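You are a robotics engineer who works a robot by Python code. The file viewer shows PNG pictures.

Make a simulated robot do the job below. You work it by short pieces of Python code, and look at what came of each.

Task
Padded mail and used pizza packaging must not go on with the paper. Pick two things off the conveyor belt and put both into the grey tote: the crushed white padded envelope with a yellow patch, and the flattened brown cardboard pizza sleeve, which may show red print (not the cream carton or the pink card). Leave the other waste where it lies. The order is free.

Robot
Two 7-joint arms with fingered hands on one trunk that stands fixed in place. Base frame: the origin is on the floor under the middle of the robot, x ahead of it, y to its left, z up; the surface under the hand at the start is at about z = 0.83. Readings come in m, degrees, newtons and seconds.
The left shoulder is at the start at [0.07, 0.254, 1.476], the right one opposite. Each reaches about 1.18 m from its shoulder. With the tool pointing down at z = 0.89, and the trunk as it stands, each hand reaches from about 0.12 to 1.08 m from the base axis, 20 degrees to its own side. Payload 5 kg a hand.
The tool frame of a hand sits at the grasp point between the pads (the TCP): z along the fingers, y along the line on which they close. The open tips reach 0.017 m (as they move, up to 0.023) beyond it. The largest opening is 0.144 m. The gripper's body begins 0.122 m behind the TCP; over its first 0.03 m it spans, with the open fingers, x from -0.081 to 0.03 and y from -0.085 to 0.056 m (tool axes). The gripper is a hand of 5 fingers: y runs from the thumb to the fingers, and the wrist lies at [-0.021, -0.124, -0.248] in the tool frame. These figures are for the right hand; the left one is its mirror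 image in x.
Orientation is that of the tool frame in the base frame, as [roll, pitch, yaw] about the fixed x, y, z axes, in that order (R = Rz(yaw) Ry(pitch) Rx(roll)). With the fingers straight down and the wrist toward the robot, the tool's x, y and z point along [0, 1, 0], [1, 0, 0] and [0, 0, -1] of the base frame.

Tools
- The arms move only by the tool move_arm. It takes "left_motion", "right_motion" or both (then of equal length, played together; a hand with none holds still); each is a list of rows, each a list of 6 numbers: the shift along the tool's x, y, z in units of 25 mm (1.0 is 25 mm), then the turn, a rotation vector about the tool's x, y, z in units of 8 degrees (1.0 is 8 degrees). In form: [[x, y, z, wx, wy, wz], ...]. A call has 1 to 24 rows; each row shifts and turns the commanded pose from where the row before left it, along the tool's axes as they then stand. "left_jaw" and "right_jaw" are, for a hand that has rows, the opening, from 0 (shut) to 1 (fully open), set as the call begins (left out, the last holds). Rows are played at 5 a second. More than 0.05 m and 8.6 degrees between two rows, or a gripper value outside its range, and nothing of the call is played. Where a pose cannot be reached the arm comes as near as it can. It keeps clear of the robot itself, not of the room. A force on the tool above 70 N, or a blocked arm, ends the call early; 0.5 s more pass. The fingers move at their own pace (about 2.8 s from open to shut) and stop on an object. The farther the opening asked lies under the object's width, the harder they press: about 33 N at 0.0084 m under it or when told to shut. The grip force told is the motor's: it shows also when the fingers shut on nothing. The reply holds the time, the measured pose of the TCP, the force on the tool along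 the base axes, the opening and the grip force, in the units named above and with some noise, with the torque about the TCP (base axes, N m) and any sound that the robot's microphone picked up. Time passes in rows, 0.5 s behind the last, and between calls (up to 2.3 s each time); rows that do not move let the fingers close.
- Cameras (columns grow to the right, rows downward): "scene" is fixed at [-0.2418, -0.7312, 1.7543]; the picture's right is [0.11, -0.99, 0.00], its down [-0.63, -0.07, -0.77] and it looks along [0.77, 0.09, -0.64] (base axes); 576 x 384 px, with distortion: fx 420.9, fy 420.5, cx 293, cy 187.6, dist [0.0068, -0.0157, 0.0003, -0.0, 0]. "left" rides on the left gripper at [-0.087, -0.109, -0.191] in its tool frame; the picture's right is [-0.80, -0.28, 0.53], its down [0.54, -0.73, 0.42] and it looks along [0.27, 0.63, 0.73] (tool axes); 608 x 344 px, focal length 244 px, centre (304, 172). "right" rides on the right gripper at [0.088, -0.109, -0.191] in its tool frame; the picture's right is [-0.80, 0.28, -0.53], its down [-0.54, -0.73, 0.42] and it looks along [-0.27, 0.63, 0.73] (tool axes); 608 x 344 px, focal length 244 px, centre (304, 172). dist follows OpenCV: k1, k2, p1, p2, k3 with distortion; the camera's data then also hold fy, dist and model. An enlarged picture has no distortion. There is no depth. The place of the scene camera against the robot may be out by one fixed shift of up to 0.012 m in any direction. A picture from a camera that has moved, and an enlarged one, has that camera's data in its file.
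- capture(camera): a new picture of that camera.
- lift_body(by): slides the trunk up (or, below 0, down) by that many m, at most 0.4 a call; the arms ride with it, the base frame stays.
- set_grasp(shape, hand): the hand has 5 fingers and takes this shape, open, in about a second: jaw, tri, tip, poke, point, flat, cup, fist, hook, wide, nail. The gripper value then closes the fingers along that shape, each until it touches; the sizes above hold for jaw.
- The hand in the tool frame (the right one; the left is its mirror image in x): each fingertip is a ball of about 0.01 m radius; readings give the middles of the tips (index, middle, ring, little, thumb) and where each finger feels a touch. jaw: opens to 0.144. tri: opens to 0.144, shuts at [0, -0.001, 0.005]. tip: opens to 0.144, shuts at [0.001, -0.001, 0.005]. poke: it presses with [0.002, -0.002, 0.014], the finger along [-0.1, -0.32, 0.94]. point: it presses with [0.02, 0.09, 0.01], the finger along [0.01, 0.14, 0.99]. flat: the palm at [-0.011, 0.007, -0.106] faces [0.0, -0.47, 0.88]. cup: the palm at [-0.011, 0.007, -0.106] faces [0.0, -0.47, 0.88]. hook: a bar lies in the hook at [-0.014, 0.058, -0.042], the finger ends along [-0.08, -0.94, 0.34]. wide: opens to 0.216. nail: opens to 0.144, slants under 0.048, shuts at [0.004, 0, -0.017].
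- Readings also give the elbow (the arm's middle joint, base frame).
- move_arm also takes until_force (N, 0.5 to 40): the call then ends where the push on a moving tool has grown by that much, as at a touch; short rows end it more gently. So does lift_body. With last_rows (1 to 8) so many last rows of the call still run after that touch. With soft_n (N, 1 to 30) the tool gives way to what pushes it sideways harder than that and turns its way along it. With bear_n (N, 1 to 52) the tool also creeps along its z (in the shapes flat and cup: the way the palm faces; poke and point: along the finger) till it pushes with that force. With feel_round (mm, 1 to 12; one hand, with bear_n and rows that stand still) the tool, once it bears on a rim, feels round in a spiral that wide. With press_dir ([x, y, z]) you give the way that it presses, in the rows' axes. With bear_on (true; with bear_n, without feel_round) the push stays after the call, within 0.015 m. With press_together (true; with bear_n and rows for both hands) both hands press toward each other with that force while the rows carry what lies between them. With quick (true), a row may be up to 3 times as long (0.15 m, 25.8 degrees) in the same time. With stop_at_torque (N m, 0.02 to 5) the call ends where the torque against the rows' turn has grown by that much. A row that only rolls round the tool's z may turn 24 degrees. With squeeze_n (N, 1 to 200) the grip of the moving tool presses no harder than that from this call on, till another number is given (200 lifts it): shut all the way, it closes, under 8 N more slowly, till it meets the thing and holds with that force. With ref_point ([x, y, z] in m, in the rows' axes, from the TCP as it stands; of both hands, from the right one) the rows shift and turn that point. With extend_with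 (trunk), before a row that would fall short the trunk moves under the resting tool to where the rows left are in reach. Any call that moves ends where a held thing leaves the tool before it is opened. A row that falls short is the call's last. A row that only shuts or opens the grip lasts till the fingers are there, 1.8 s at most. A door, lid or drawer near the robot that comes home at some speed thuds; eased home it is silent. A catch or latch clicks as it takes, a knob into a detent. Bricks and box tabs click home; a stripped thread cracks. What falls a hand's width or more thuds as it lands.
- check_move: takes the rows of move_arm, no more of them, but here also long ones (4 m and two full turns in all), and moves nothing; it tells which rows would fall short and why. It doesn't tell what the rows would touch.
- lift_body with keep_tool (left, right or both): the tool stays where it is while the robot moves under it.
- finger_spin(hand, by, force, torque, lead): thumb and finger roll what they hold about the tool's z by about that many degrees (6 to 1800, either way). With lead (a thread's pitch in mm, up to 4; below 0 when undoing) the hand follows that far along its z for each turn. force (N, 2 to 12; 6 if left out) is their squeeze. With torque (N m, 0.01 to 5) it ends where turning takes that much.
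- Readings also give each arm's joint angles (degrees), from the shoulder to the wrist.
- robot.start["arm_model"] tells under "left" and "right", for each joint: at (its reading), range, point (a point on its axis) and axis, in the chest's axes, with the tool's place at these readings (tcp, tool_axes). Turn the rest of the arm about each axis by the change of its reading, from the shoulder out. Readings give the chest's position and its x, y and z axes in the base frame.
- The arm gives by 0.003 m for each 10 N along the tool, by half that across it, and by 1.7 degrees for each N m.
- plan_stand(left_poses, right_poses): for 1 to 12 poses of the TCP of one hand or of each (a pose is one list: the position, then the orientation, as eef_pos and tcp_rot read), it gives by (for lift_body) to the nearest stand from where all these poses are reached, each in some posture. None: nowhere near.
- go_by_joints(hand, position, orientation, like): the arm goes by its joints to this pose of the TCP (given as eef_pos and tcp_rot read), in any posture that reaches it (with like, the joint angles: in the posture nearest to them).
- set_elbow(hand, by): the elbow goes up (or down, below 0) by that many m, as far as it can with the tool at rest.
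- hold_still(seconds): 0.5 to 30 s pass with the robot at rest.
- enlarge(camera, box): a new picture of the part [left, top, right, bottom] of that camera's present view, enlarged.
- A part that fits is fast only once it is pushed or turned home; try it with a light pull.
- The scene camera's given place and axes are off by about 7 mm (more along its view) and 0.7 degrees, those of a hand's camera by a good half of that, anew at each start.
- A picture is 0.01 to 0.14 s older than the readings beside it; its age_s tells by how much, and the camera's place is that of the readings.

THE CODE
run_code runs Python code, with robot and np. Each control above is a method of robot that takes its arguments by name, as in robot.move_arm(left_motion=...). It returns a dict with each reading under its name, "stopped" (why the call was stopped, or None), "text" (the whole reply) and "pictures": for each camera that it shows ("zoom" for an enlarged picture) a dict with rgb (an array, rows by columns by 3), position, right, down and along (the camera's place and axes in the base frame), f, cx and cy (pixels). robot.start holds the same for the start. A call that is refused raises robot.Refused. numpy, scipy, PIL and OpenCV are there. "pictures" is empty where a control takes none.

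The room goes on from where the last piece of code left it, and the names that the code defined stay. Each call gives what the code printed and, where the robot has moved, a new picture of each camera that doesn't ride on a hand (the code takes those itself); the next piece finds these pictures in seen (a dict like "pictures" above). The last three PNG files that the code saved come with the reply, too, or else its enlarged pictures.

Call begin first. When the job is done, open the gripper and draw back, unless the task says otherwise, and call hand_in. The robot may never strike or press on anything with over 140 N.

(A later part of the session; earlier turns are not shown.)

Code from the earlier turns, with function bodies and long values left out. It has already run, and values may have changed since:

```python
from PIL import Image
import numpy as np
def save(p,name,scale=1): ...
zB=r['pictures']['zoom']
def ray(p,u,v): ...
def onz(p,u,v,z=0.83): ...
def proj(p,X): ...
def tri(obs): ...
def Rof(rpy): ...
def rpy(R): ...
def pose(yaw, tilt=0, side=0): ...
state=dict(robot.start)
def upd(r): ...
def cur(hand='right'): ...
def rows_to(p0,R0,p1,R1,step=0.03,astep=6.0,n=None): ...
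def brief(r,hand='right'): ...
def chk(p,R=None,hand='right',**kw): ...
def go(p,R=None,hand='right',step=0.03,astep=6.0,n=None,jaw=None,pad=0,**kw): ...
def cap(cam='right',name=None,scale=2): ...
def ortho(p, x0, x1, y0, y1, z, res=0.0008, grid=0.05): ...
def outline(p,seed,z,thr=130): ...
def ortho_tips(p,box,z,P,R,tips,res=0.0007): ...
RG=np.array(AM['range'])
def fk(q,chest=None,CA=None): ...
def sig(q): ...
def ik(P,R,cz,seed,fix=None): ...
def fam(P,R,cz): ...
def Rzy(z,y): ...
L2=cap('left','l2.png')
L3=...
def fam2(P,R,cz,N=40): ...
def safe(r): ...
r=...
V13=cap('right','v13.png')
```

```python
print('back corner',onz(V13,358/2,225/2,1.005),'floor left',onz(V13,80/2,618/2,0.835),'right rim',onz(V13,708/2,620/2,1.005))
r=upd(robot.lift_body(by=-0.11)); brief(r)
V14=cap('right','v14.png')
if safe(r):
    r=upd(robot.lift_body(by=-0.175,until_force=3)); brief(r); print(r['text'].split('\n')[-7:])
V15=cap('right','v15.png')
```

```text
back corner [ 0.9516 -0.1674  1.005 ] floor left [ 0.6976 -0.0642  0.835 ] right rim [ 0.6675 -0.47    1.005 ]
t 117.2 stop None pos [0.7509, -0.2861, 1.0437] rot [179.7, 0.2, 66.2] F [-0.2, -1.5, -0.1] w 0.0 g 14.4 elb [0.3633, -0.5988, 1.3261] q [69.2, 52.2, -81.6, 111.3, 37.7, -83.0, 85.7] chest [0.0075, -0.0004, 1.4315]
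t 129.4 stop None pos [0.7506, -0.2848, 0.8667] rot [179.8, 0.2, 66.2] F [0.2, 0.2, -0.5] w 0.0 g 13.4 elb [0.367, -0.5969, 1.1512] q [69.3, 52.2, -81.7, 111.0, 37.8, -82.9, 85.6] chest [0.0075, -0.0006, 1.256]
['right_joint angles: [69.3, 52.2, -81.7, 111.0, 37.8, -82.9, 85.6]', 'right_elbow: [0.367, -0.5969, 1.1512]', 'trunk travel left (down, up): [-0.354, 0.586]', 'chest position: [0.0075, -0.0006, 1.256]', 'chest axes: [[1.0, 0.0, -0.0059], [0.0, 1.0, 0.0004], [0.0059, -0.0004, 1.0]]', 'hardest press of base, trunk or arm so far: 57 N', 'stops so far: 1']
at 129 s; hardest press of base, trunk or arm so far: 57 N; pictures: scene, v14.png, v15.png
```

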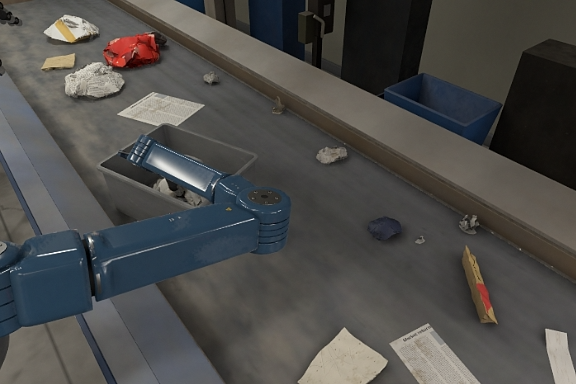

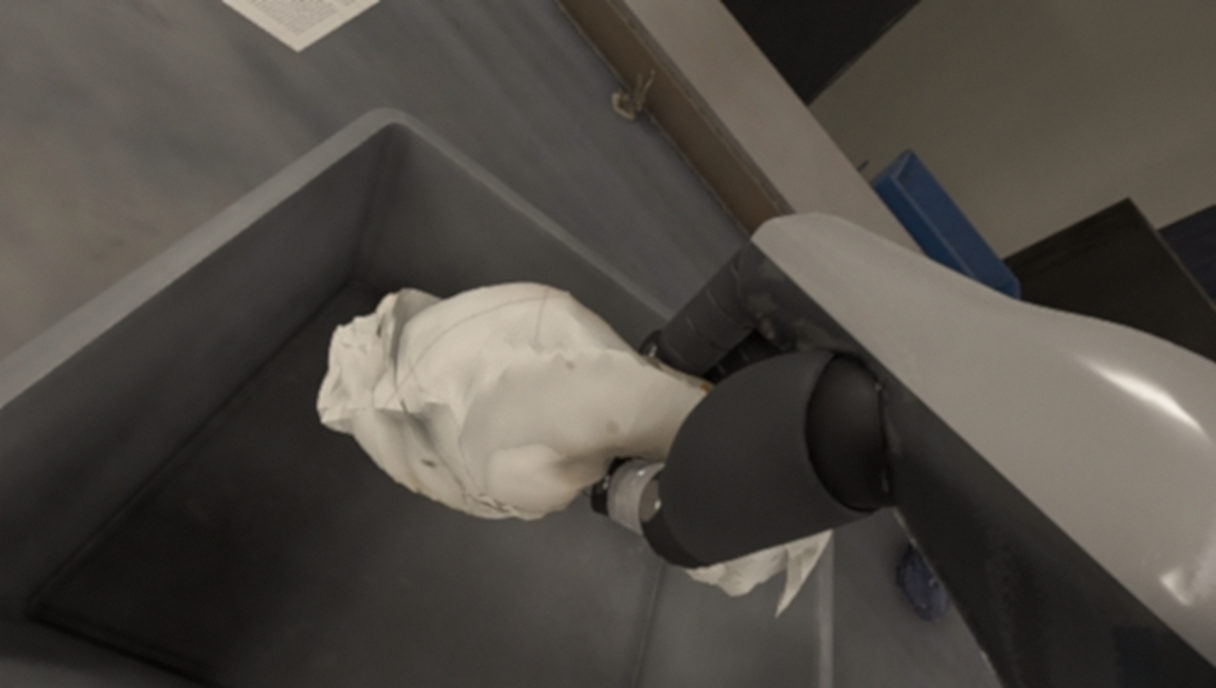

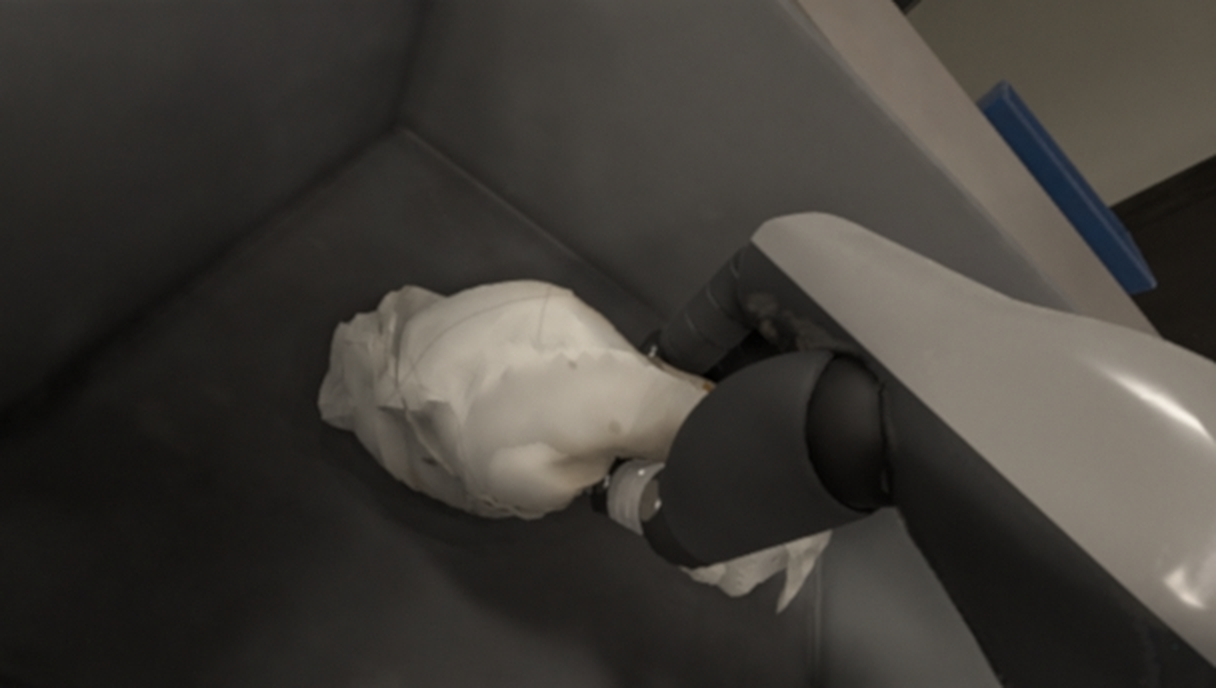

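```python
r=upd(robot.move_arm(right_motion=[[0]*6]*14,right_jaw=0.72)); brief(r); print(r['right_fingertips']); print(r['text'].split('\n')[-7:])
V16=cap('right','v16.png')
```

```text
t 133.4 stop None pos [0.7507, -0.2847, 0.8666] rot [179.8, 0.3, 66.2] F [1.0, 0.0, 0.0] w 0.1545 g 0.1 elb [0.367, -0.5969, 1.1512] q [69.3, 52.2, -81.7, 111.0, 37.9, -82.9, 85.6] chest [0.0075, -0.0005, 1.256]
[[0.0093, 0.0883, 0.0013], [-0.0157, 0.0882, 0.0026], [-0.0393, 0.0887, -0.0036], [-0.0613, 0.0854, -0.0301], [0.0002, -0.0886, -0.0008]]
['right_elbow: [0.367, -0.5969, 1.1512]', "right joints allow a turn about the tool's z of: [100.0, -230.0]", 'trunk travel left (down, up): [-0.354, 0.586]', 'chest position: [0.0075, -0.0005, 1.256]', 'chest axes: [[1.0, 0.0, -0.006], [0.0, 1.0, 0.0003], [0.006, -0.0003, 1.0]]', 'hardest press of base, trunk or arm so far: 57 N', 'stops so far: 1']
at 133 s; hardest press of base, trunk or arm so far: 57 N; pictures: scene, v16.png
```

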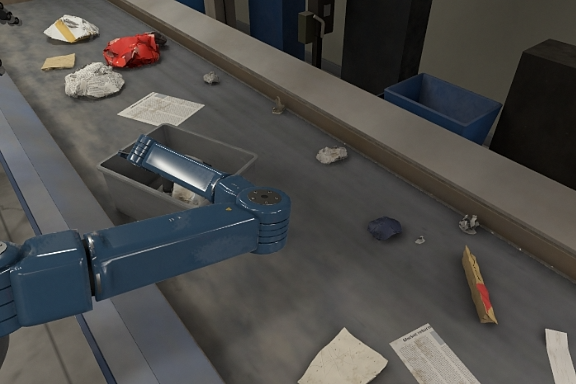

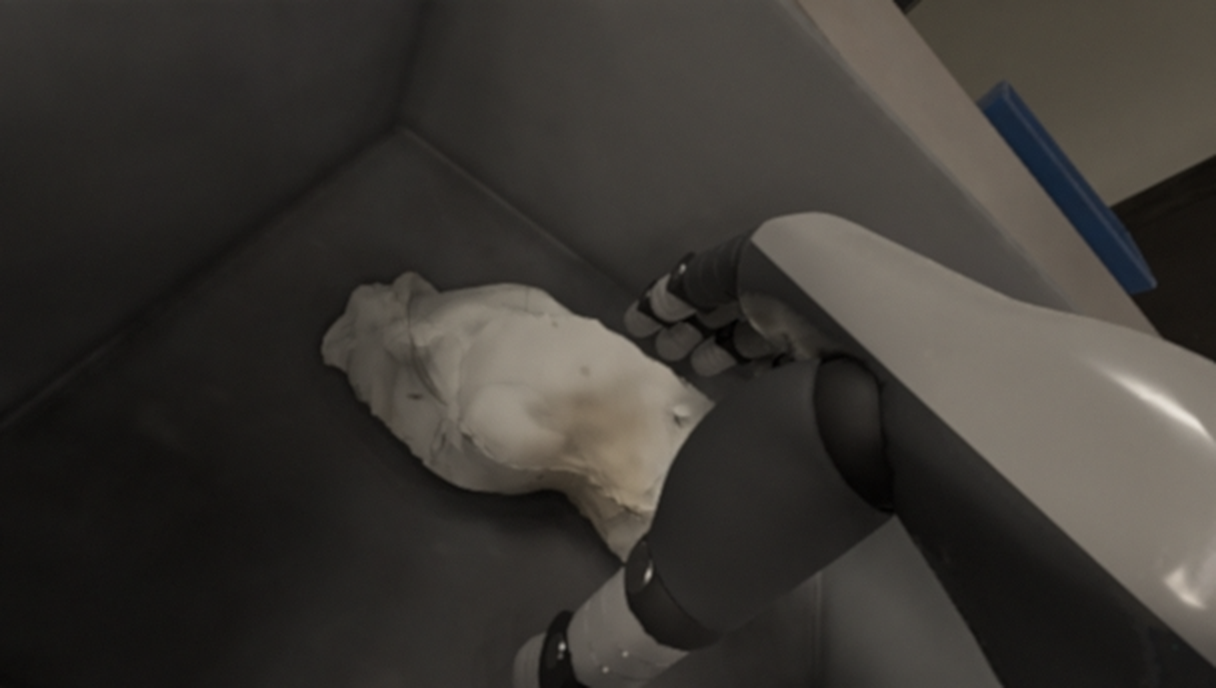

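```python
r=upd(robot.lift_body(by=0.28)); brief(r)
V17=cap('right','v17.png')
r=upd(robot.set_grasp(shape='jaw',hand='right'))
for P,y in (([0.70,-0.375,1.15],65),([0.65,-0.47,1.15],64),([0.60,-0.565,1.15],63),([0.55,-0.68,1.15],58),([0.50,-0.80,1.15],45)):
    r=go(P,pose(y),step=0.02)
    if not safe(r): print(r['text']); break
```

```text
t 137.6 stop None pos [0.7499, -0.2853, 1.1464] rot [179.8, 0.3, 66.2] F [-0.2, -0.2, 0.0] w 0.1545 g 0.1 elb [0.3642, -0.6013, 1.4275] q [68.8, 52.2, -81.4, 111.1, 37.5, -82.9, 85.6] chest [0.0098, -0.0, 1.5378]
t 140.4 stop None pos [0.6993, -0.3761, 1.1473] rot [179.9, -0.1, 64.7] F [-0.4, 0.9, -0.3] w 0.1359 g 0.0 elb [0.2843, -0.6632, 1.4515] q [67.1, 65.0, -81.1, 117.8, 38.6, -77.7, 84.3] chest [0.008, -0.0006, 1.5367]
t 142.9 stop None pos [0.6518, -0.4709, 1.1525] rot [-179.7, 0.1, 64.3] F [-0.1, 0.5, 0.8] w 0.1359 g 0.1 elb [0.1938, -0.7033, 1.4806] q [64.3, 77.6, -79.4, 120.8, 41.0, -69.9, 79.2] chest [0.0088, -0.0024, 1.5371]
t 144.9 stop None pos [0.5969, -0.5625, 1.1487] rot [-180.0, -0.3, 63.0] F [-1.1, -0.4, -0.6] w 0.1359 g 0.0 elb [0.1009, -0.7214, 1.5254] q [60.5, 89.8, -79.3, 121.4, 42.5, -59.1, 75.5] chest [0.0085, -0.0026, 1.5371]
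t 146.7 stop None pos [0.5508, -0.6812, 1.1513] rot [-179.9, -0.1, 57.9] F [0.2, -0.4, -0.5] w 0.1359 g 0.0 elb [0.0342, -0.7214, 1.5598] q [59.5, 99.6, -80.8, 116.0, 47.9, -49.5, 69.6] chest [0.0062, -0.0024, 1.5328]
t 148.8 stop None pos [0.5003, -0.8005, 1.1505] rot [179.7, 0.2, 44.9] F [-0.3, -0.2, -0.7] w 0.1359 g 0.0 elb [-0.0026, -0.7126, 1.5803] q [62.4, 104.6, -86.6, 108.1, 49.8, -46.4, 72.1] chest [0.0061, -0.0029, 1.538]
at 149 s; hardest press of base, trunk or arm so far: 57 N; pictures: scene, v17.png
```

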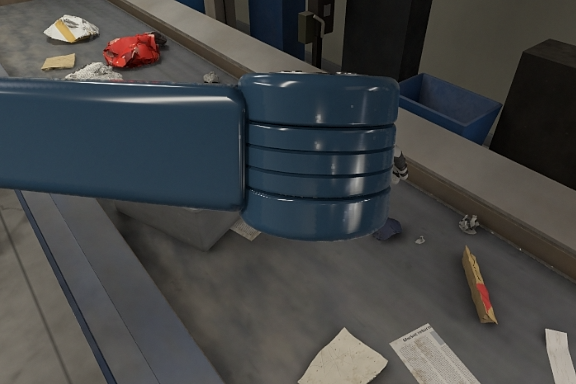

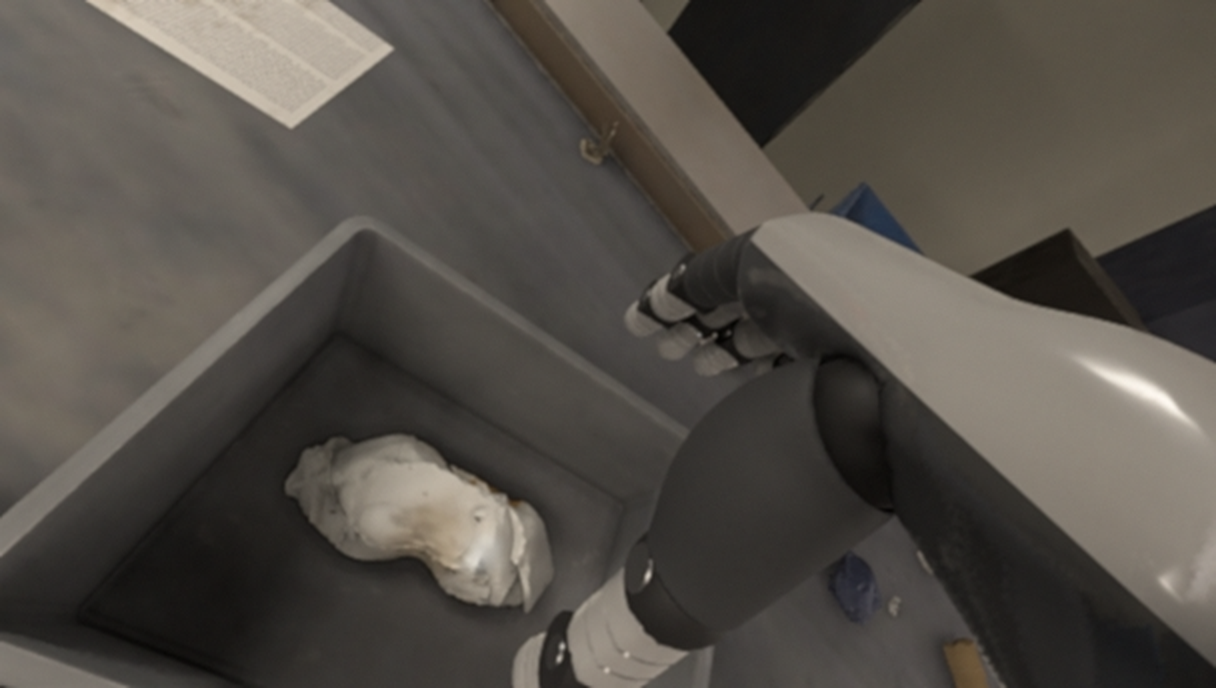

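```python
r=upd(robot.lift_body(by=-0.08)); brief(r)
rr=chk([0.46,-0.94,1.10],pose(25))
r=go([0.46,-0.94,1.10],pose(25),step=0.02,astep=4)
W1=cap('right','w1.png')
r=upd(robot.lift_body(by=-0.06)); brief(r)
rr=chk([0.38,-1.08,1.06],pose(20,5))
if 'every row' in rr['text'] and safe(r):
    r=go([0.38,-1.08,1.06],pose(20,5),step=0.02,astep=4)
    W2=cap('right','w2.png')
```

```text
t 152.4 stop None pos [0.5005, -0.8016, 1.0708] rot [179.6, 0.3, 44.9] F [0.0, -0.7, -0.3] w 0.1359 g 0.1 elb [-0.0053, -0.7147, 1.4975] q [62.9, 104.7, -86.7, 108.2, 50.0, -46.7, 71.7] chest [0.0068, -0.0016, 1.4572]
5 every row is in reach
right fingertips at the last pose, as now bent (base frame): [[0.503, -1.009, 1.095], [0.481, -1.02, 1.094], [0.46, -1.031, 1.099], [0.439, -1.037, 1.126], [0.426, -0.865, 1.096]]
t 154.8 stop None pos [0.4587, -0.9386, 1.1003] rot [-179.6, -0.3, 25.0] F [-0.7, -0.7, -0.2] w 0.1359 g 0.1 elb [-0.0062, -0.7141, 1.5038] q [61.7, 105.4, -83.3, 93.9, 58.5, -50.9, 72.6] chest [0.0071, -0.0031, 1.4571]
t 156.8 stop None pos [0.4591, -0.9371, 1.0399] rot [-179.7, -0.2, 25.0] F [0.4, 0.4, -0.2] w 0.1359 g 0.1 elb [-0.009, -0.7142, 1.4397] q [62.8, 105.3, -84.1, 94.1, 58.1, -51.2, 72.7] chest [0.0056, -0.0035, 1.3968]
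6 every row is in reach
right fingertips at the last pose, as now bent (base frame): [[0.417, -1.155, 1.063], [0.393, -1.164, 1.062], [0.372, -1.172, 1.067], [0.349, -1.175, 1.094], [0.352, -1.004, 1.05]]
t 159.4 stop None pos [0.3793, -1.081, 1.0593] rot [175.2, -0.1, 20.0] F [-0.9, 0.0, 0.6] w 0.1359 g 0.0 elb [-0.0254, -0.7118, 1.4484] q [62.8, 107.5, -87.3, 78.8, 63.3, -41.1, 63.3] chest [0.0052, -0.0044, 1.3968]
at 160 s; hardest press of base, trunk or arm so far: 57 N; pictures: scene, w1.png, w2.png
```

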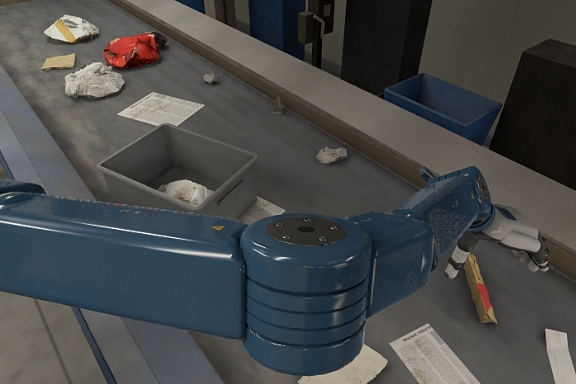

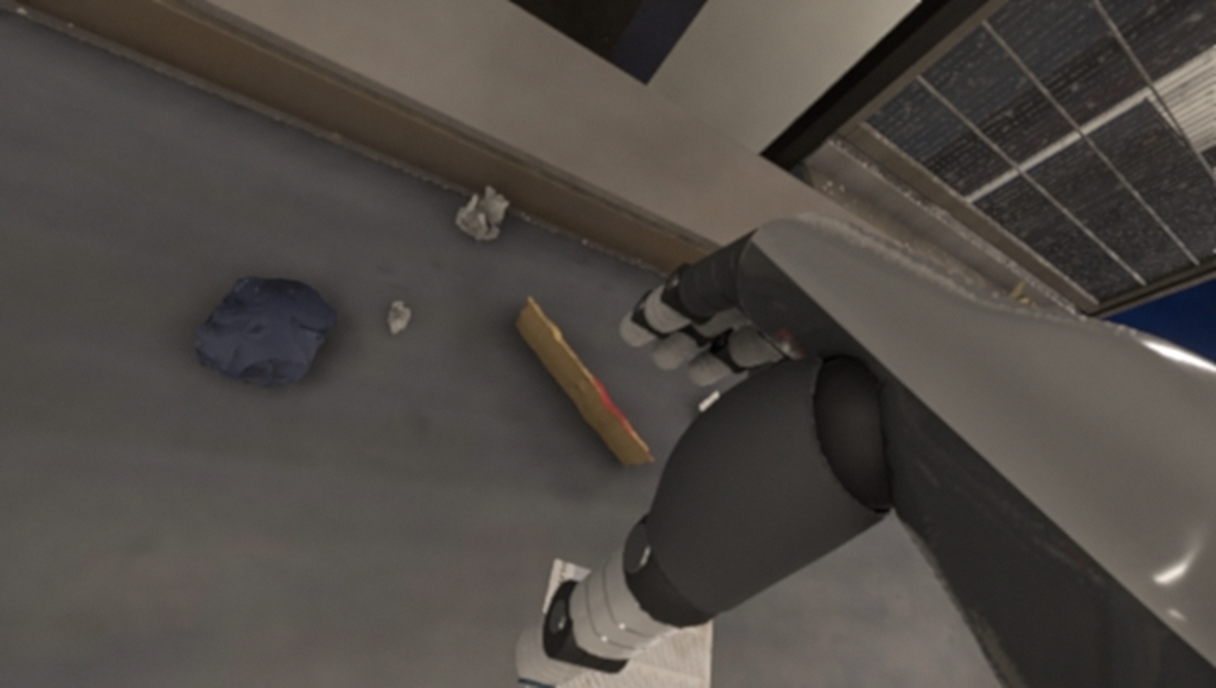

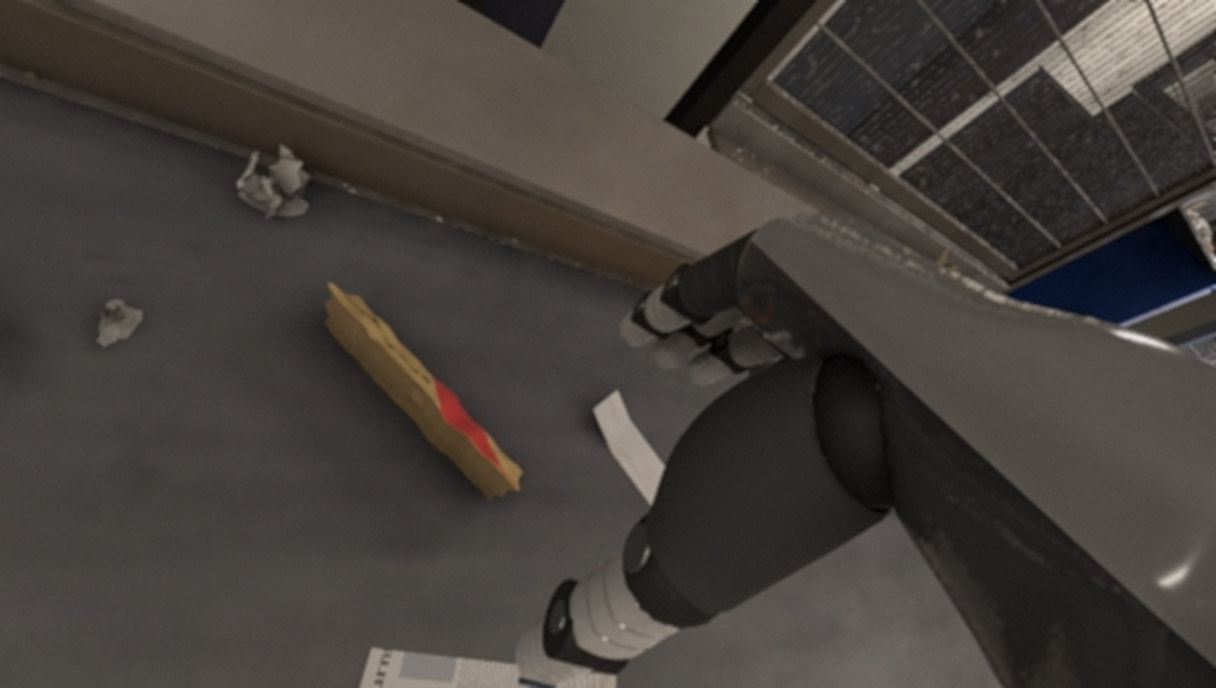

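```python
zW=robot.enlarge(camera='right',box=[130,120,330,260])['pictures']['zoom']; save(zW,'a.png',2)
print('far tip',tri([(W1,530/2,298/2),(W2,332/2,283/2)]), tri([(W1,530/2,298/2),(W2,332/2,283/2),(zB,239,53)]))
print('far low',tri([(W1,516/2,323/2),(W2,326/2,326/2)]))
print('near tip',tri([(W1,654/2,460/2),(W2,520/2,489/2)]),tri([(W1,654/2,460/2),(W2,520/2,489/2),(zB,349,329)]))
print('near low',tri([(W1,625/2,465/2),(W2,489/2,498/2)]),tri([(W1,625/2,465/2),(W2,489/2,498/2),(zB,290,322)]))
print('red start',tri([(W1,593/2,374/2),(W2,437/2,381/2)]),tri([(W1,593/2,374/2),(W2,437/2,381/2),(zB,276,187)]))
print('fence post',tri([(W1,762/2,154/2),(W2,667/2,118/2)]))
box=(0.33,0.68,-1.30,-1.02)
Image.fromarray(np.vstack([np.hstack([ortho(p,*box,z,0.0008) for p in (zB,W1,W2)]) for z in (0.835,0.86)])).save('o.png')
```

```text
far tip (array([ 0.596 , -1.1344,  0.8787]), [0.0006, 0.0006]) (array([ 0.5861, -1.1134,  0.9076]), [0.0033, 0.0064, 0.0034])
far low (array([ 0.588 , -1.1328,  0.8291]), [0.0019, 0.0019])
near tip (array([ 0.3736, -1.1387,  0.8743]), [0.0008, 0.0008]) (array([ 0.3722, -1.1463,  0.8671]), [0.001, 0.0036, 0.0046])
near low (array([ 0.3825, -1.1357,  0.8303]), [0.0007, 0.0007]) (array([ 0.3862, -1.1214,  0.8521]), [0.002, 0.0035, 0.0021])
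red start (array([ 0.4885, -1.1603,  0.8536]), [0.0001, 0.0001]) (array([ 0.4849, -1.1333,  0.883 ]), [0.0047, 0.0087, 0.011])
fence post (array([ 0.6279, -1.783 ,  0.913 ]), [0.0045, 0.0045])
at 162 s; hardest press of base, trunk or arm so far: 57 N; pictures: a.png, o.png
```

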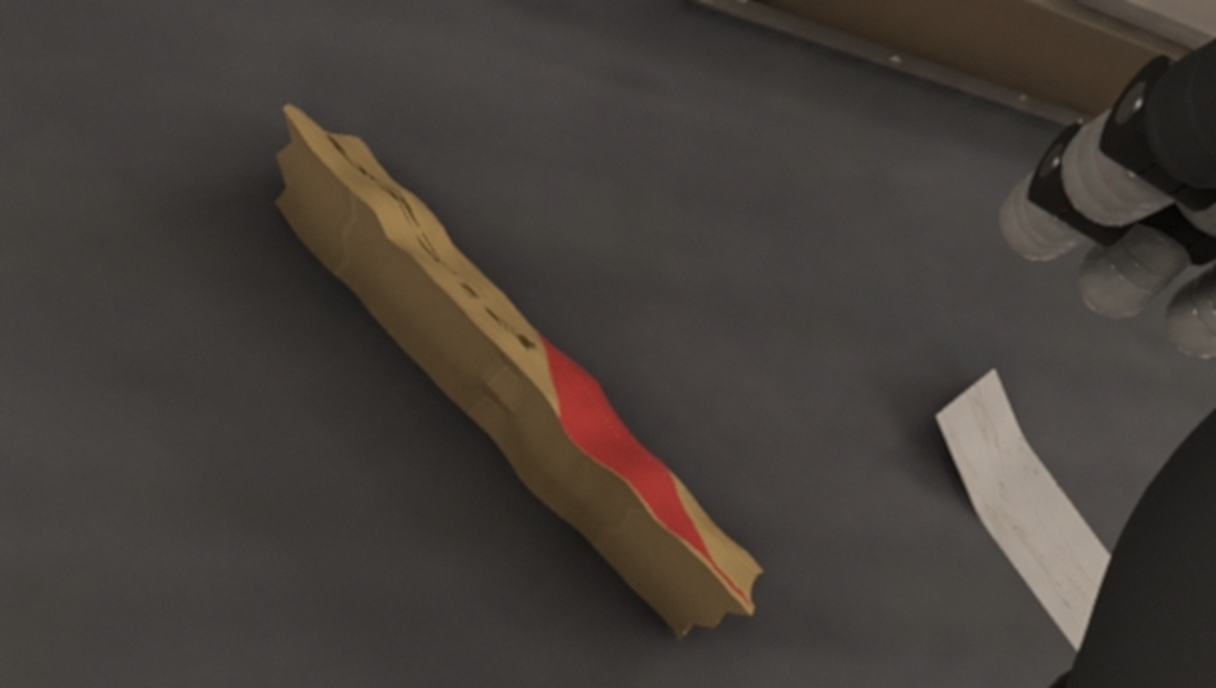

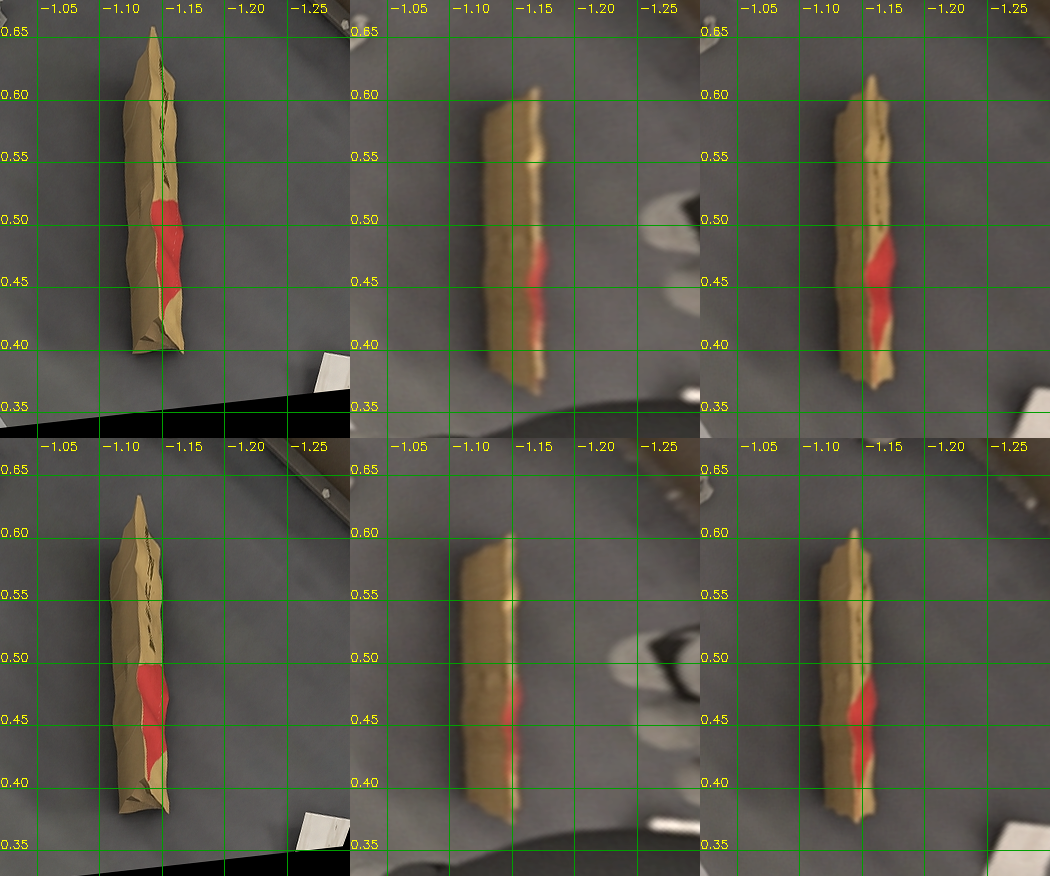

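```python
rr=chk([0.495,-1.148,1.005],pose(1,10))
if 'every row' in rr['text']:
    r=go([0.495,-1.148,1.005],pose(1,10),step=0.015,astep=3,jaw=0.6,pad=3)
    print(r['text'].split('\n')[-8:]); print(r['right_fingertips'])
    W3=cap('right','w3.png')
    p,R=cur()
    Image.fromarray(np.hstack([ortho_tips(v,box,0.845,[p[0],p[1],0.852],R,state['right_fingertips']) for v in (W2,W3)])).save('o.png')
```

```text
5 every row is in reach
right fingertips at the last pose, as now bent (base frame): [[0.506, -1.229, 1.017], [0.481, -1.23, 1.016], [0.458, -1.231, 1.021], [0.436, -1.223, 1.047], [0.494, -1.068, 0.988]]
t 167.2 stop None pos [0.4968, -1.1498, 1.0049] rot [169.8, 0.1, 1.1] F [0.9, 0.9, 0.1] w 0.0875 g 0.1 elb [0.1498, -0.7155, 1.362] q [62.2, 83.7, -83.6, 50.6, 52.2, -51.2, 79.0] chest [0.0065, -0.0033, 1.3983]
['right_joint angles: [62.2, 83.7, -83.6, 50.6, 52.2, -51.2, 79.0]', 'right_elbow: [0.1498, -0.7155, 1.362]', "right joints allow a turn about the tool's z of: [40.0, -30.0]", 'trunk travel left (down, up): [-0.494, 0.446]', 'chest position: [0.0065, -0.0033, 1.3983]', 'chest axes: [[1.0, 0.0001, -0.0049], [-0.0001, 1.0, 0.0027], [0.0049, -0.0027, 1.0]]', 'hardest press of base, trunk or arm so far: 57 N', 'stops so far: 1']
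[[0.0085, 0.0532, 0.0059], [-0.0154, 0.0535, 0.0049], [-0.039, 0.0543, 0.0], [-0.0595, 0.0576, -0.0169], [-0.0004, -0.0544, 0.0041]]
at 167 s; hardest press of base, trunk or arm so far: 57 N; pictures: scene, w3.png, o.png
```

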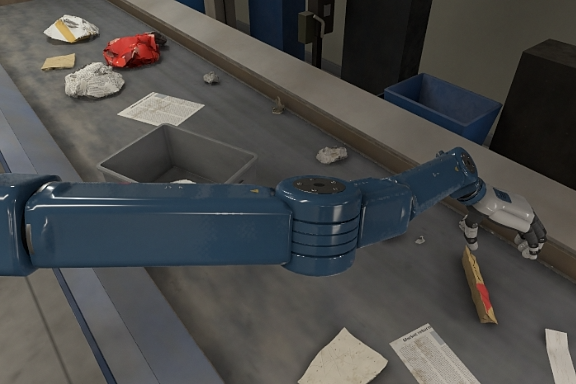

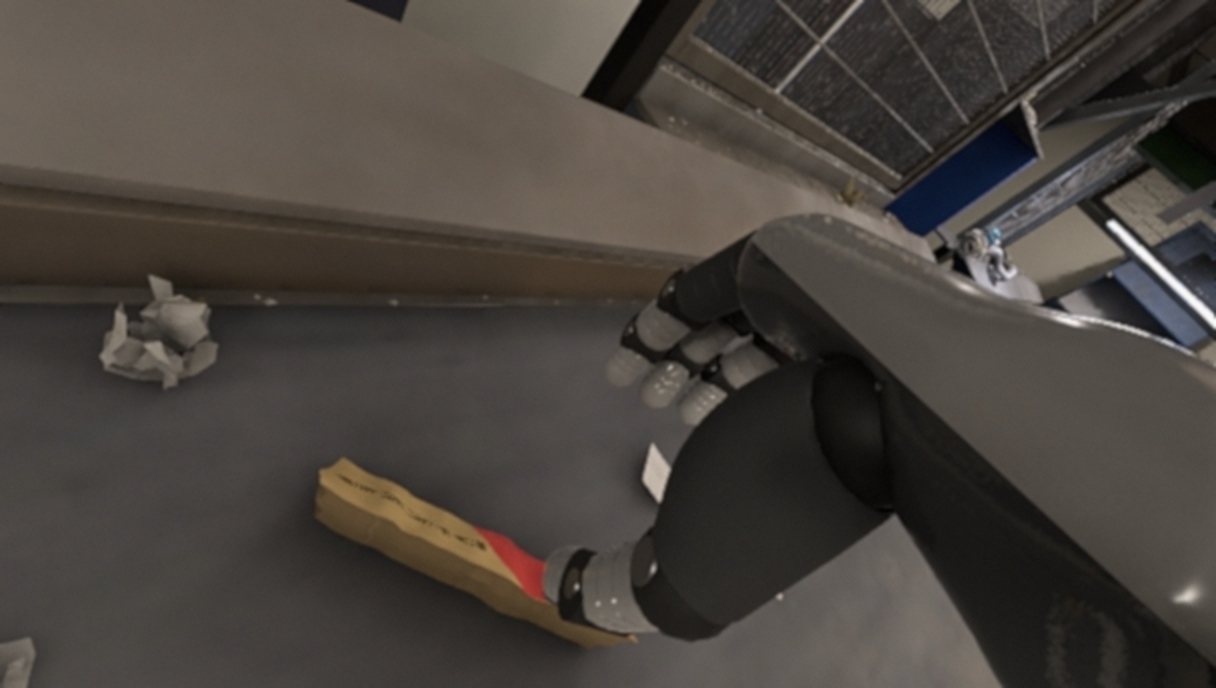

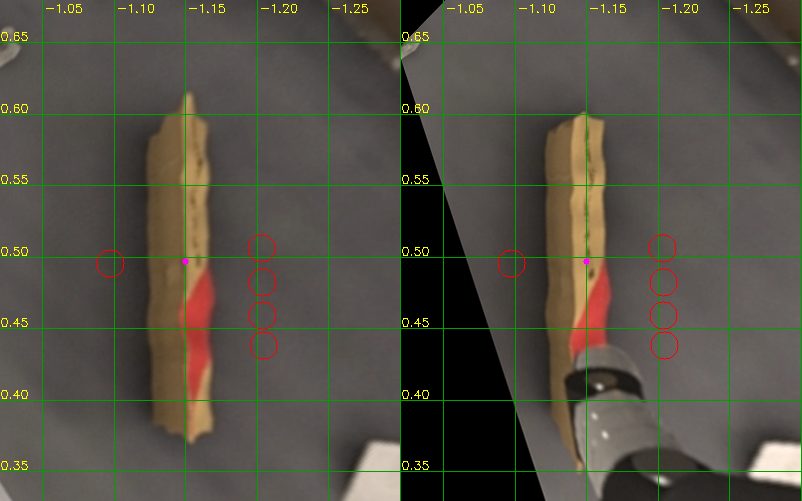

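```python
z3=robot.enlarge(camera='right',box=[130,205,350,335])['pictures']['zoom']; save(z3,'a.png',2)
print('ridge tip',tri([(zW,289/2,104/2),(W3,320/2,471/2),(W1,530/2,298/2)]))
print('far corner',tri([(zW,357/2,137/2),(W3,344/2,458/2)]))
print('near corner',tri([(zW,277/2,205/2),(W3,314/2,513/2),(W1,516/2,323/2)]))
print('red far',tri([(zW,541/2,335/2),(W3,474/2,527/2)]))
print('text end',tri([(zW,526/2,341/2),(W3,480/2,546/2)]))
for t in (0,3,5):
    q,e=ik(np.array([0.492,-1.146,0.85]),pose(1,t),1.2,np.array(state['right_joint angles']),(0,62));print(t,q.round(0),e,sig(q))
```

```text
ridge tip (array([ 0.5973, -1.1339,  0.8779]), [0.0005, 0.0016, 0.0016])
far corner (array([ 0.5939, -1.1642,  0.8416]), [0.0013, 0.0013])
near corner (array([ 0.5882, -1.1303,  0.8328]), [0.0013, 0.0018, 0.0014])
red far (array([ 0.4961, -1.165 ,  0.8417]), [0.0018, 0.0018])
text end (array([ 0.493 , -1.1455,  0.8646]), [0.0021, 0.0021])
0 [ 62.  81. -70.  40.  62. -59.  58.] 1.0556044824090821e-14 0.06754935787032143
3 [ 62.  82. -73.  45.  59. -57.  64.] 3.530544615064961e-12 0.0768159255231591
5 [ 62.  84. -75.  47.  57. -56.  67.] 6.795448674748261e-09 0.08170070717492127
at 167 s; hardest press of base, trunk or arm so far: 57 N; pictures: a.png
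```

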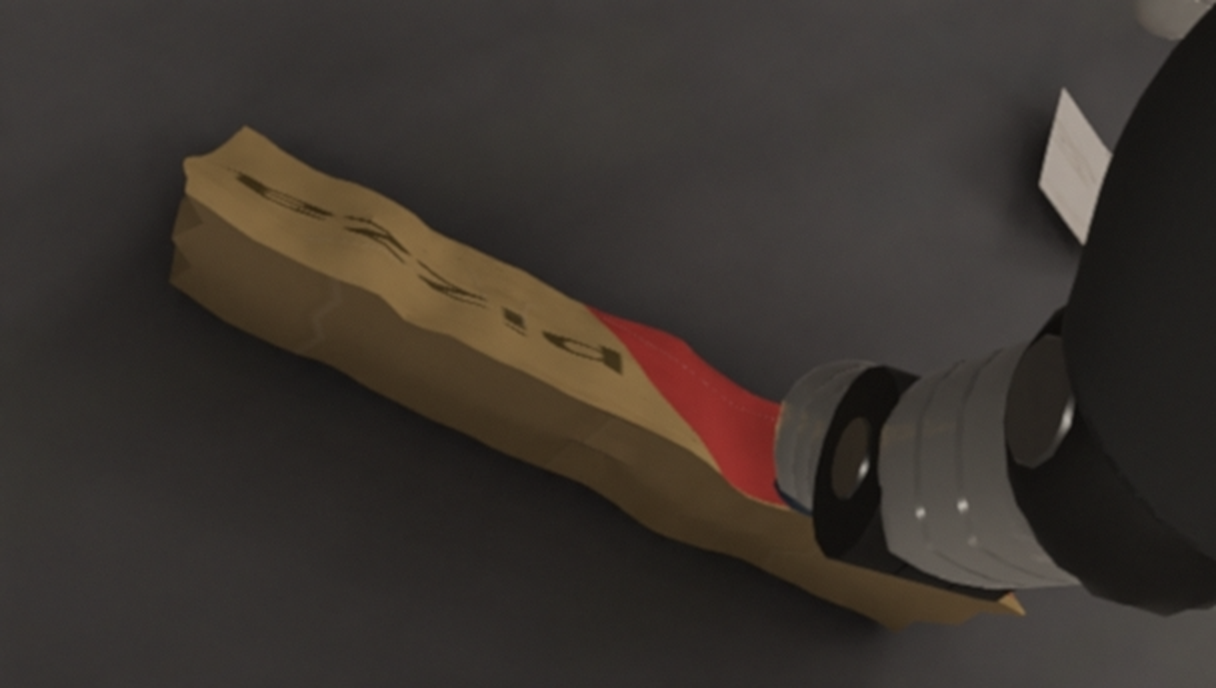

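```python
rr=chk([0.494,-1.147,1.045],pose(1,0))
if 'every row' in rr['text']:
    r=go([0.494,-1.147,1.045],pose(1,0),step=0.015,astep=2,pad=2)
    print(r['text'].split('\n')[-8:])
    r=upd(robot.lift_body(by=-0.13)); brief(r); print(r['text'].split('\n')[-7:])
    W4=cap('right','w4.png')
    p,R=cur()
    Image.fromarray(np.hstack([ortho_tips(v,box,0.84,[p[0],p[1],0.85],R,state['right_fingertips']) for v in (W3,W4)])).save('o.png')
```

```text
2 every row is in reach
right fingertips at the last pose, as now bent (base frame): [[0.503, -1.198, 1.04], [0.478, -1.2, 1.041], [0.455, -1.2, 1.046], [0.434, -1.203, 1.063], [0.492, -1.091, 1.042]]
t 168.9 stop None pos [0.493, -1.1443, 1.0454] rot [179.9, 0.0, 1.1] F [-0.1, 0.4, 0.1] w 0.0875 g 0.1 elb [0.1605, -0.7157, 1.3659] q [67.1, 82.3, -78.2, 42.5, 64.2, -57.9, 60.2] chest [0.0066, -0.0033, 1.3983]
['right_joint angles: [67.1, 82.3, -78.2, 42.5, 64.2, -57.9, 60.2]', 'right_elbow: [0.1605, -0.7157, 1.3659]', "right joints allow a turn about the tool's z of: [30.0, -50.0]", 'trunk travel left (down, up): [-0.494, 0.446]', 'chest position: [0.0066, -0.0033, 1.3983]', 'chest axes: [[1.0, 0.0, -0.005], [0.0, 1.0, 0.0027], [0.005, -0.0027, 1.0]]', 'hardest press of base, trunk or arm so far: 57 N', 'stops so far: 1']
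t 171.2 stop None pos [0.4905, -1.1455, 0.9164] rot [-180.0, -0.4, 0.9] F [-0.1, 0.6, -0.2] w 0.0875 g 0.1 elb [0.1566, -0.714, 1.2404] q [69.1, 82.6, -80.7, 42.7, 64.9, -57.6, 60.5] chest [0.0058, -0.0034, 1.2666]
['right_joint angles: [69.1, 82.6, -80.7, 42.7, 64.9, -57.6, 60.5]', 'right_elbow: [0.1566, -0.714, 1.2404]', 'trunk travel left (down, up): [-0.364, 0.576]', 'chest position: [0.0058, -0.0034, 1.2666]', 'chest axes: [[1.0, 0.0, -0.0045], [0.0, 1.0, 0.0026], [0.0045, -0.0026, 1.0]]', 'hardest press of base, trunk or arm so far: 57 N', 'stops so far: 1']
at 171 s; hardest press of base, trunk or arm so far: 57 N; pictures: scene, w4.png, o.png
```

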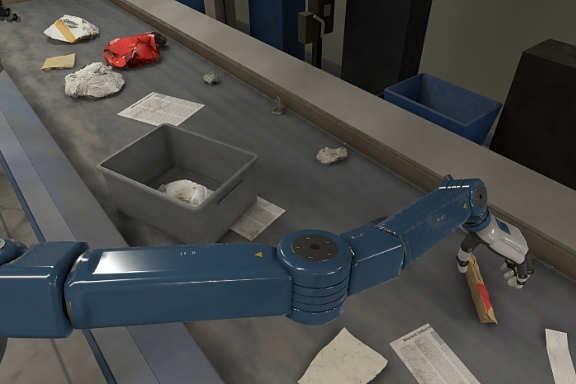

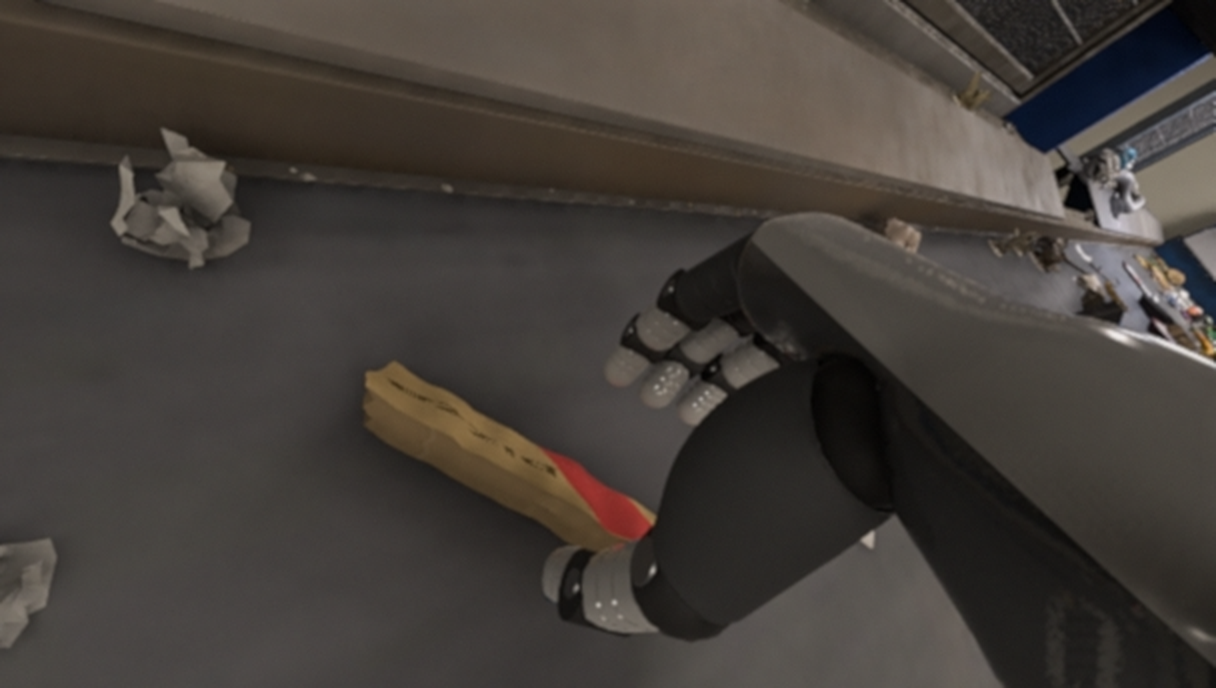

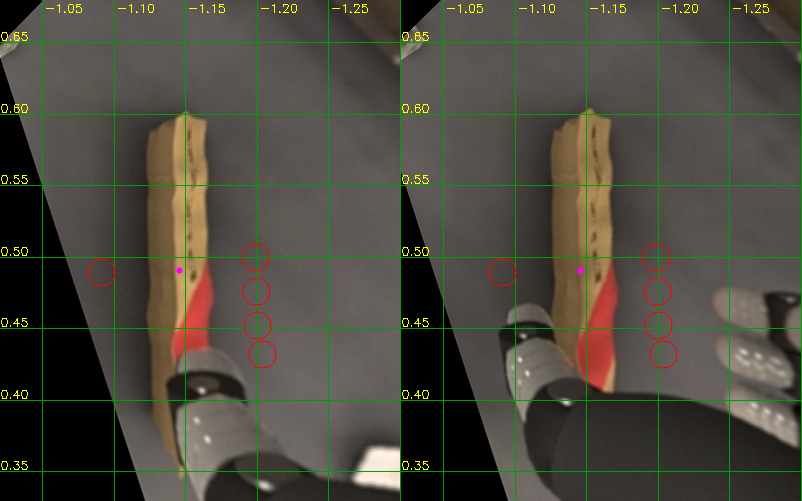

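```python
r=upd(robot.lift_body(by=-0.068,until_force=3)); brief(r); print(r['text'].split('\n')[-9:])
W5=cap('right','w5.png')
r2=robot.enlarge(camera='scene',box=[420,230,555,340]); save(r2['pictures']['zoom'],'a.png',2)
```

```text
t 176.1 stop None pos [0.4916, -1.1441, 0.8475] rot [-180.0, -0.4, 0.9] F [0.2, -1.0, -0.4] w 0.0859 g 0.1 elb [0.1585, -0.7142, 1.1716] q [67.9, 82.4, -79.5, 42.5, 64.7, -57.5, 60.4] chest [0.0058, -0.0041, 1.2008]
['right_shape: jaw', 'right_fingertips: [[0.0089, 0.0527, 0.0046], [-0.0154, 0.0535, 0.0049], [-0.039, 0.0543, 0.0], [-0.0595, 0.0576, -0.0169], [-0.0004, -0.0544, 0.0041]]', 'right_joint angles: [67.9, 82.4, -79.5, 42.5, 64.7, -57.5, 60.4]', 'right_elbow: [0.1585, -0.7142, 1.1716]', 'trunk travel left (down, up): [-0.296, 0.644]', 'chest position: [0.0058, -0.0041, 1.2008]', 'chest axes: [[1.0, 0.0, -0.0048], [0.0, 1.0, 0.0027], [0.0048, -0.0027, 1.0]]', 'hardest press of base, trunk or arm so far: 57 N', 'stops so far: 1']
at 176 s; hardest press of base, trunk or arm so far: 57 N; pictures: scene, w5.png, a.png
```

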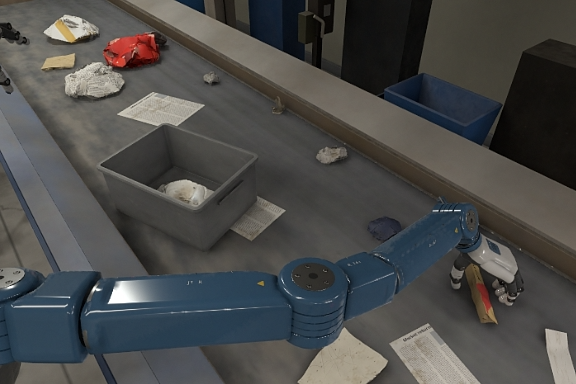

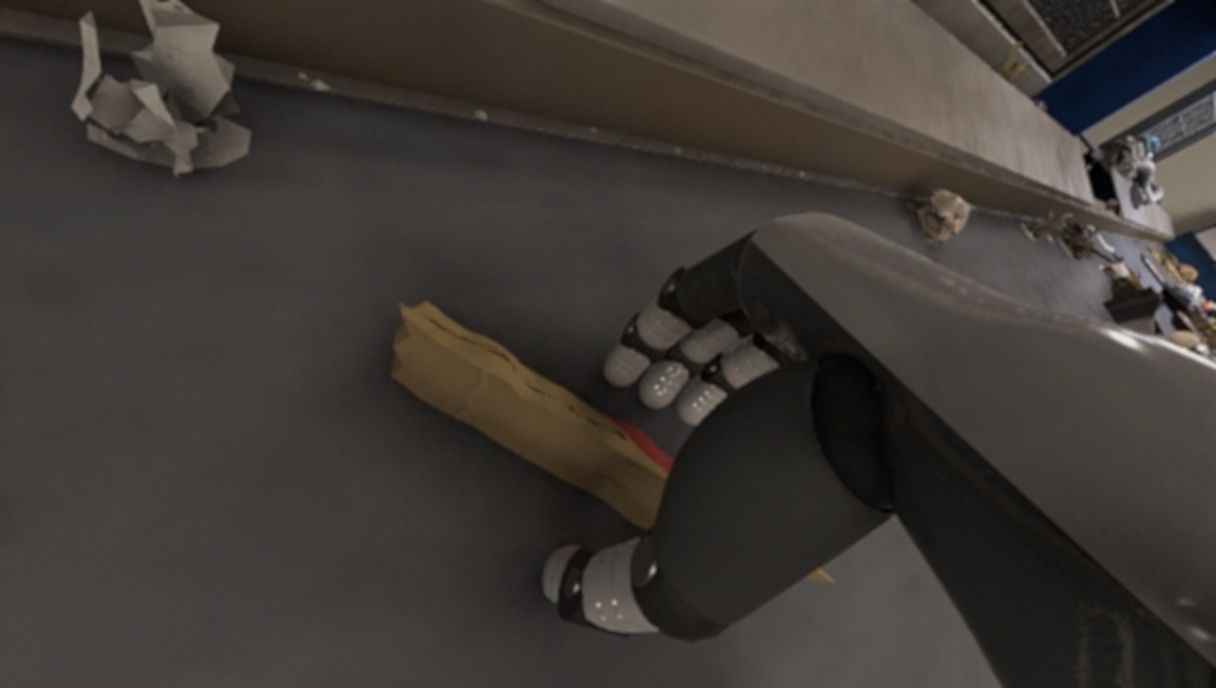

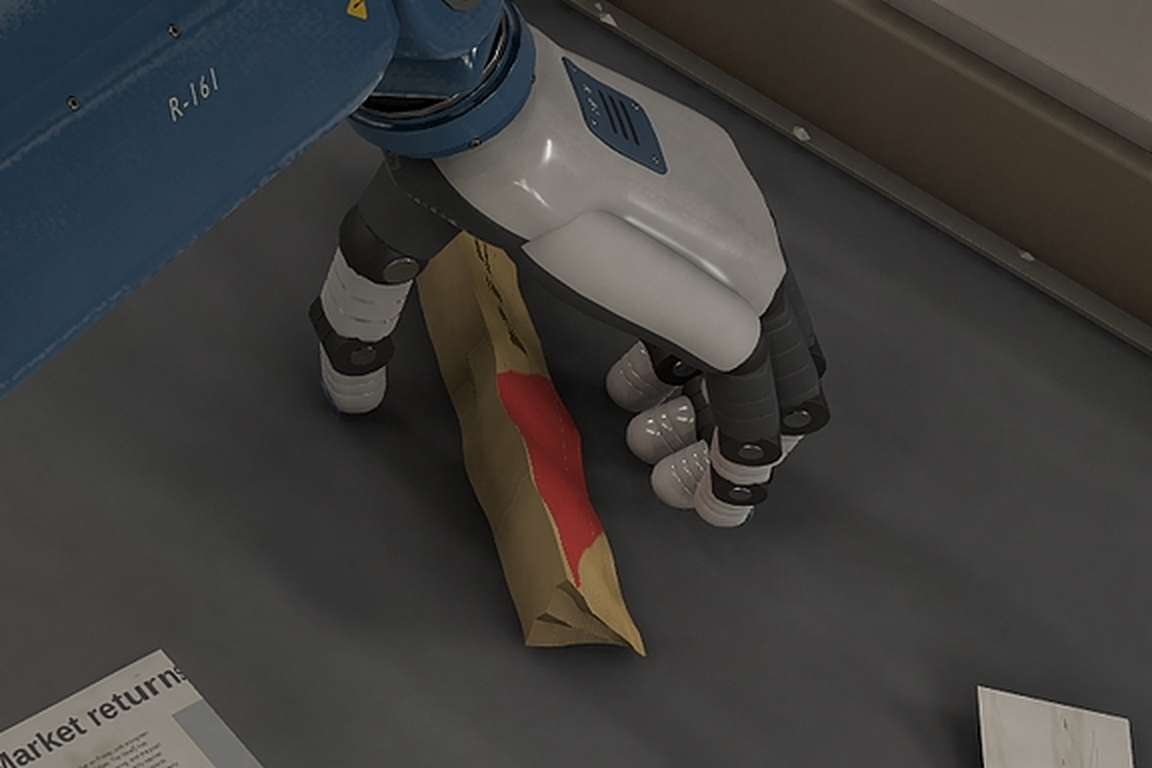

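```python
r=upd(robot.move_arm(right_motion=[[0]*6]*14,right_jaw=0.0,squeeze_n=12)); brief(r); print([l for l in r['text'].split('\n') if 'right' in l])
W6=cap('right','w6.png')
r2=robot.enlarge(camera='scene',box=[420,230,555,340]); save(r2['pictures']['zoom'],'a.png',2)
```

```text
t 181.1 stop None pos [0.4933, -1.1446, 0.8489] rot [-179.9, -0.4, 0.9] F [-0.4, 1.3, 2.8] w 0.0146 g 12.0 elb [0.1585, -0.7142, 1.1716] q [68.1, 82.3, -79.4, 42.3, 64.8, -57.6, 60.2] chest [0.0046, -0.0033, 1.1995]
['right_eef_pos: [0.4933, -1.1446, 0.8489]', 'right_tcp_rot: [-179.9, -0.4, 0.9]', 'right_ft_force: [-0.4, 1.3, 2.8]', 'right_mean force: [0.07, 0.31, 1.56]', 'right_ft_torque: [0.05, 0.03, 0.03]', 'right_gripper_width: 0.0146', 'right_grasp_force: 12.0', 'right_shape: jaw', 'right_fingertips: [[0.0081, 0.0176, 0.0062], [-0.0161, 0.0132, 0.006], [-0.0383, 0.0098, 0.0006], [-0.0596, 0.0112, -0.0171], [0.0009, -0.0237, 0.0047]]', 'right_joint angles: [68.1, 82.3, -79.4, 42.3, 64.8, -57.6, 60.2]', 'right_elbow: [0.1585, -0.7142, 1.1716]', "right joints allow a turn about the tool's z of: [30.0, -50.0]"]
at 181 s; hardest press of base, trunk or arm so far: 57 N; pictures: scene, w6.png, a.png
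```

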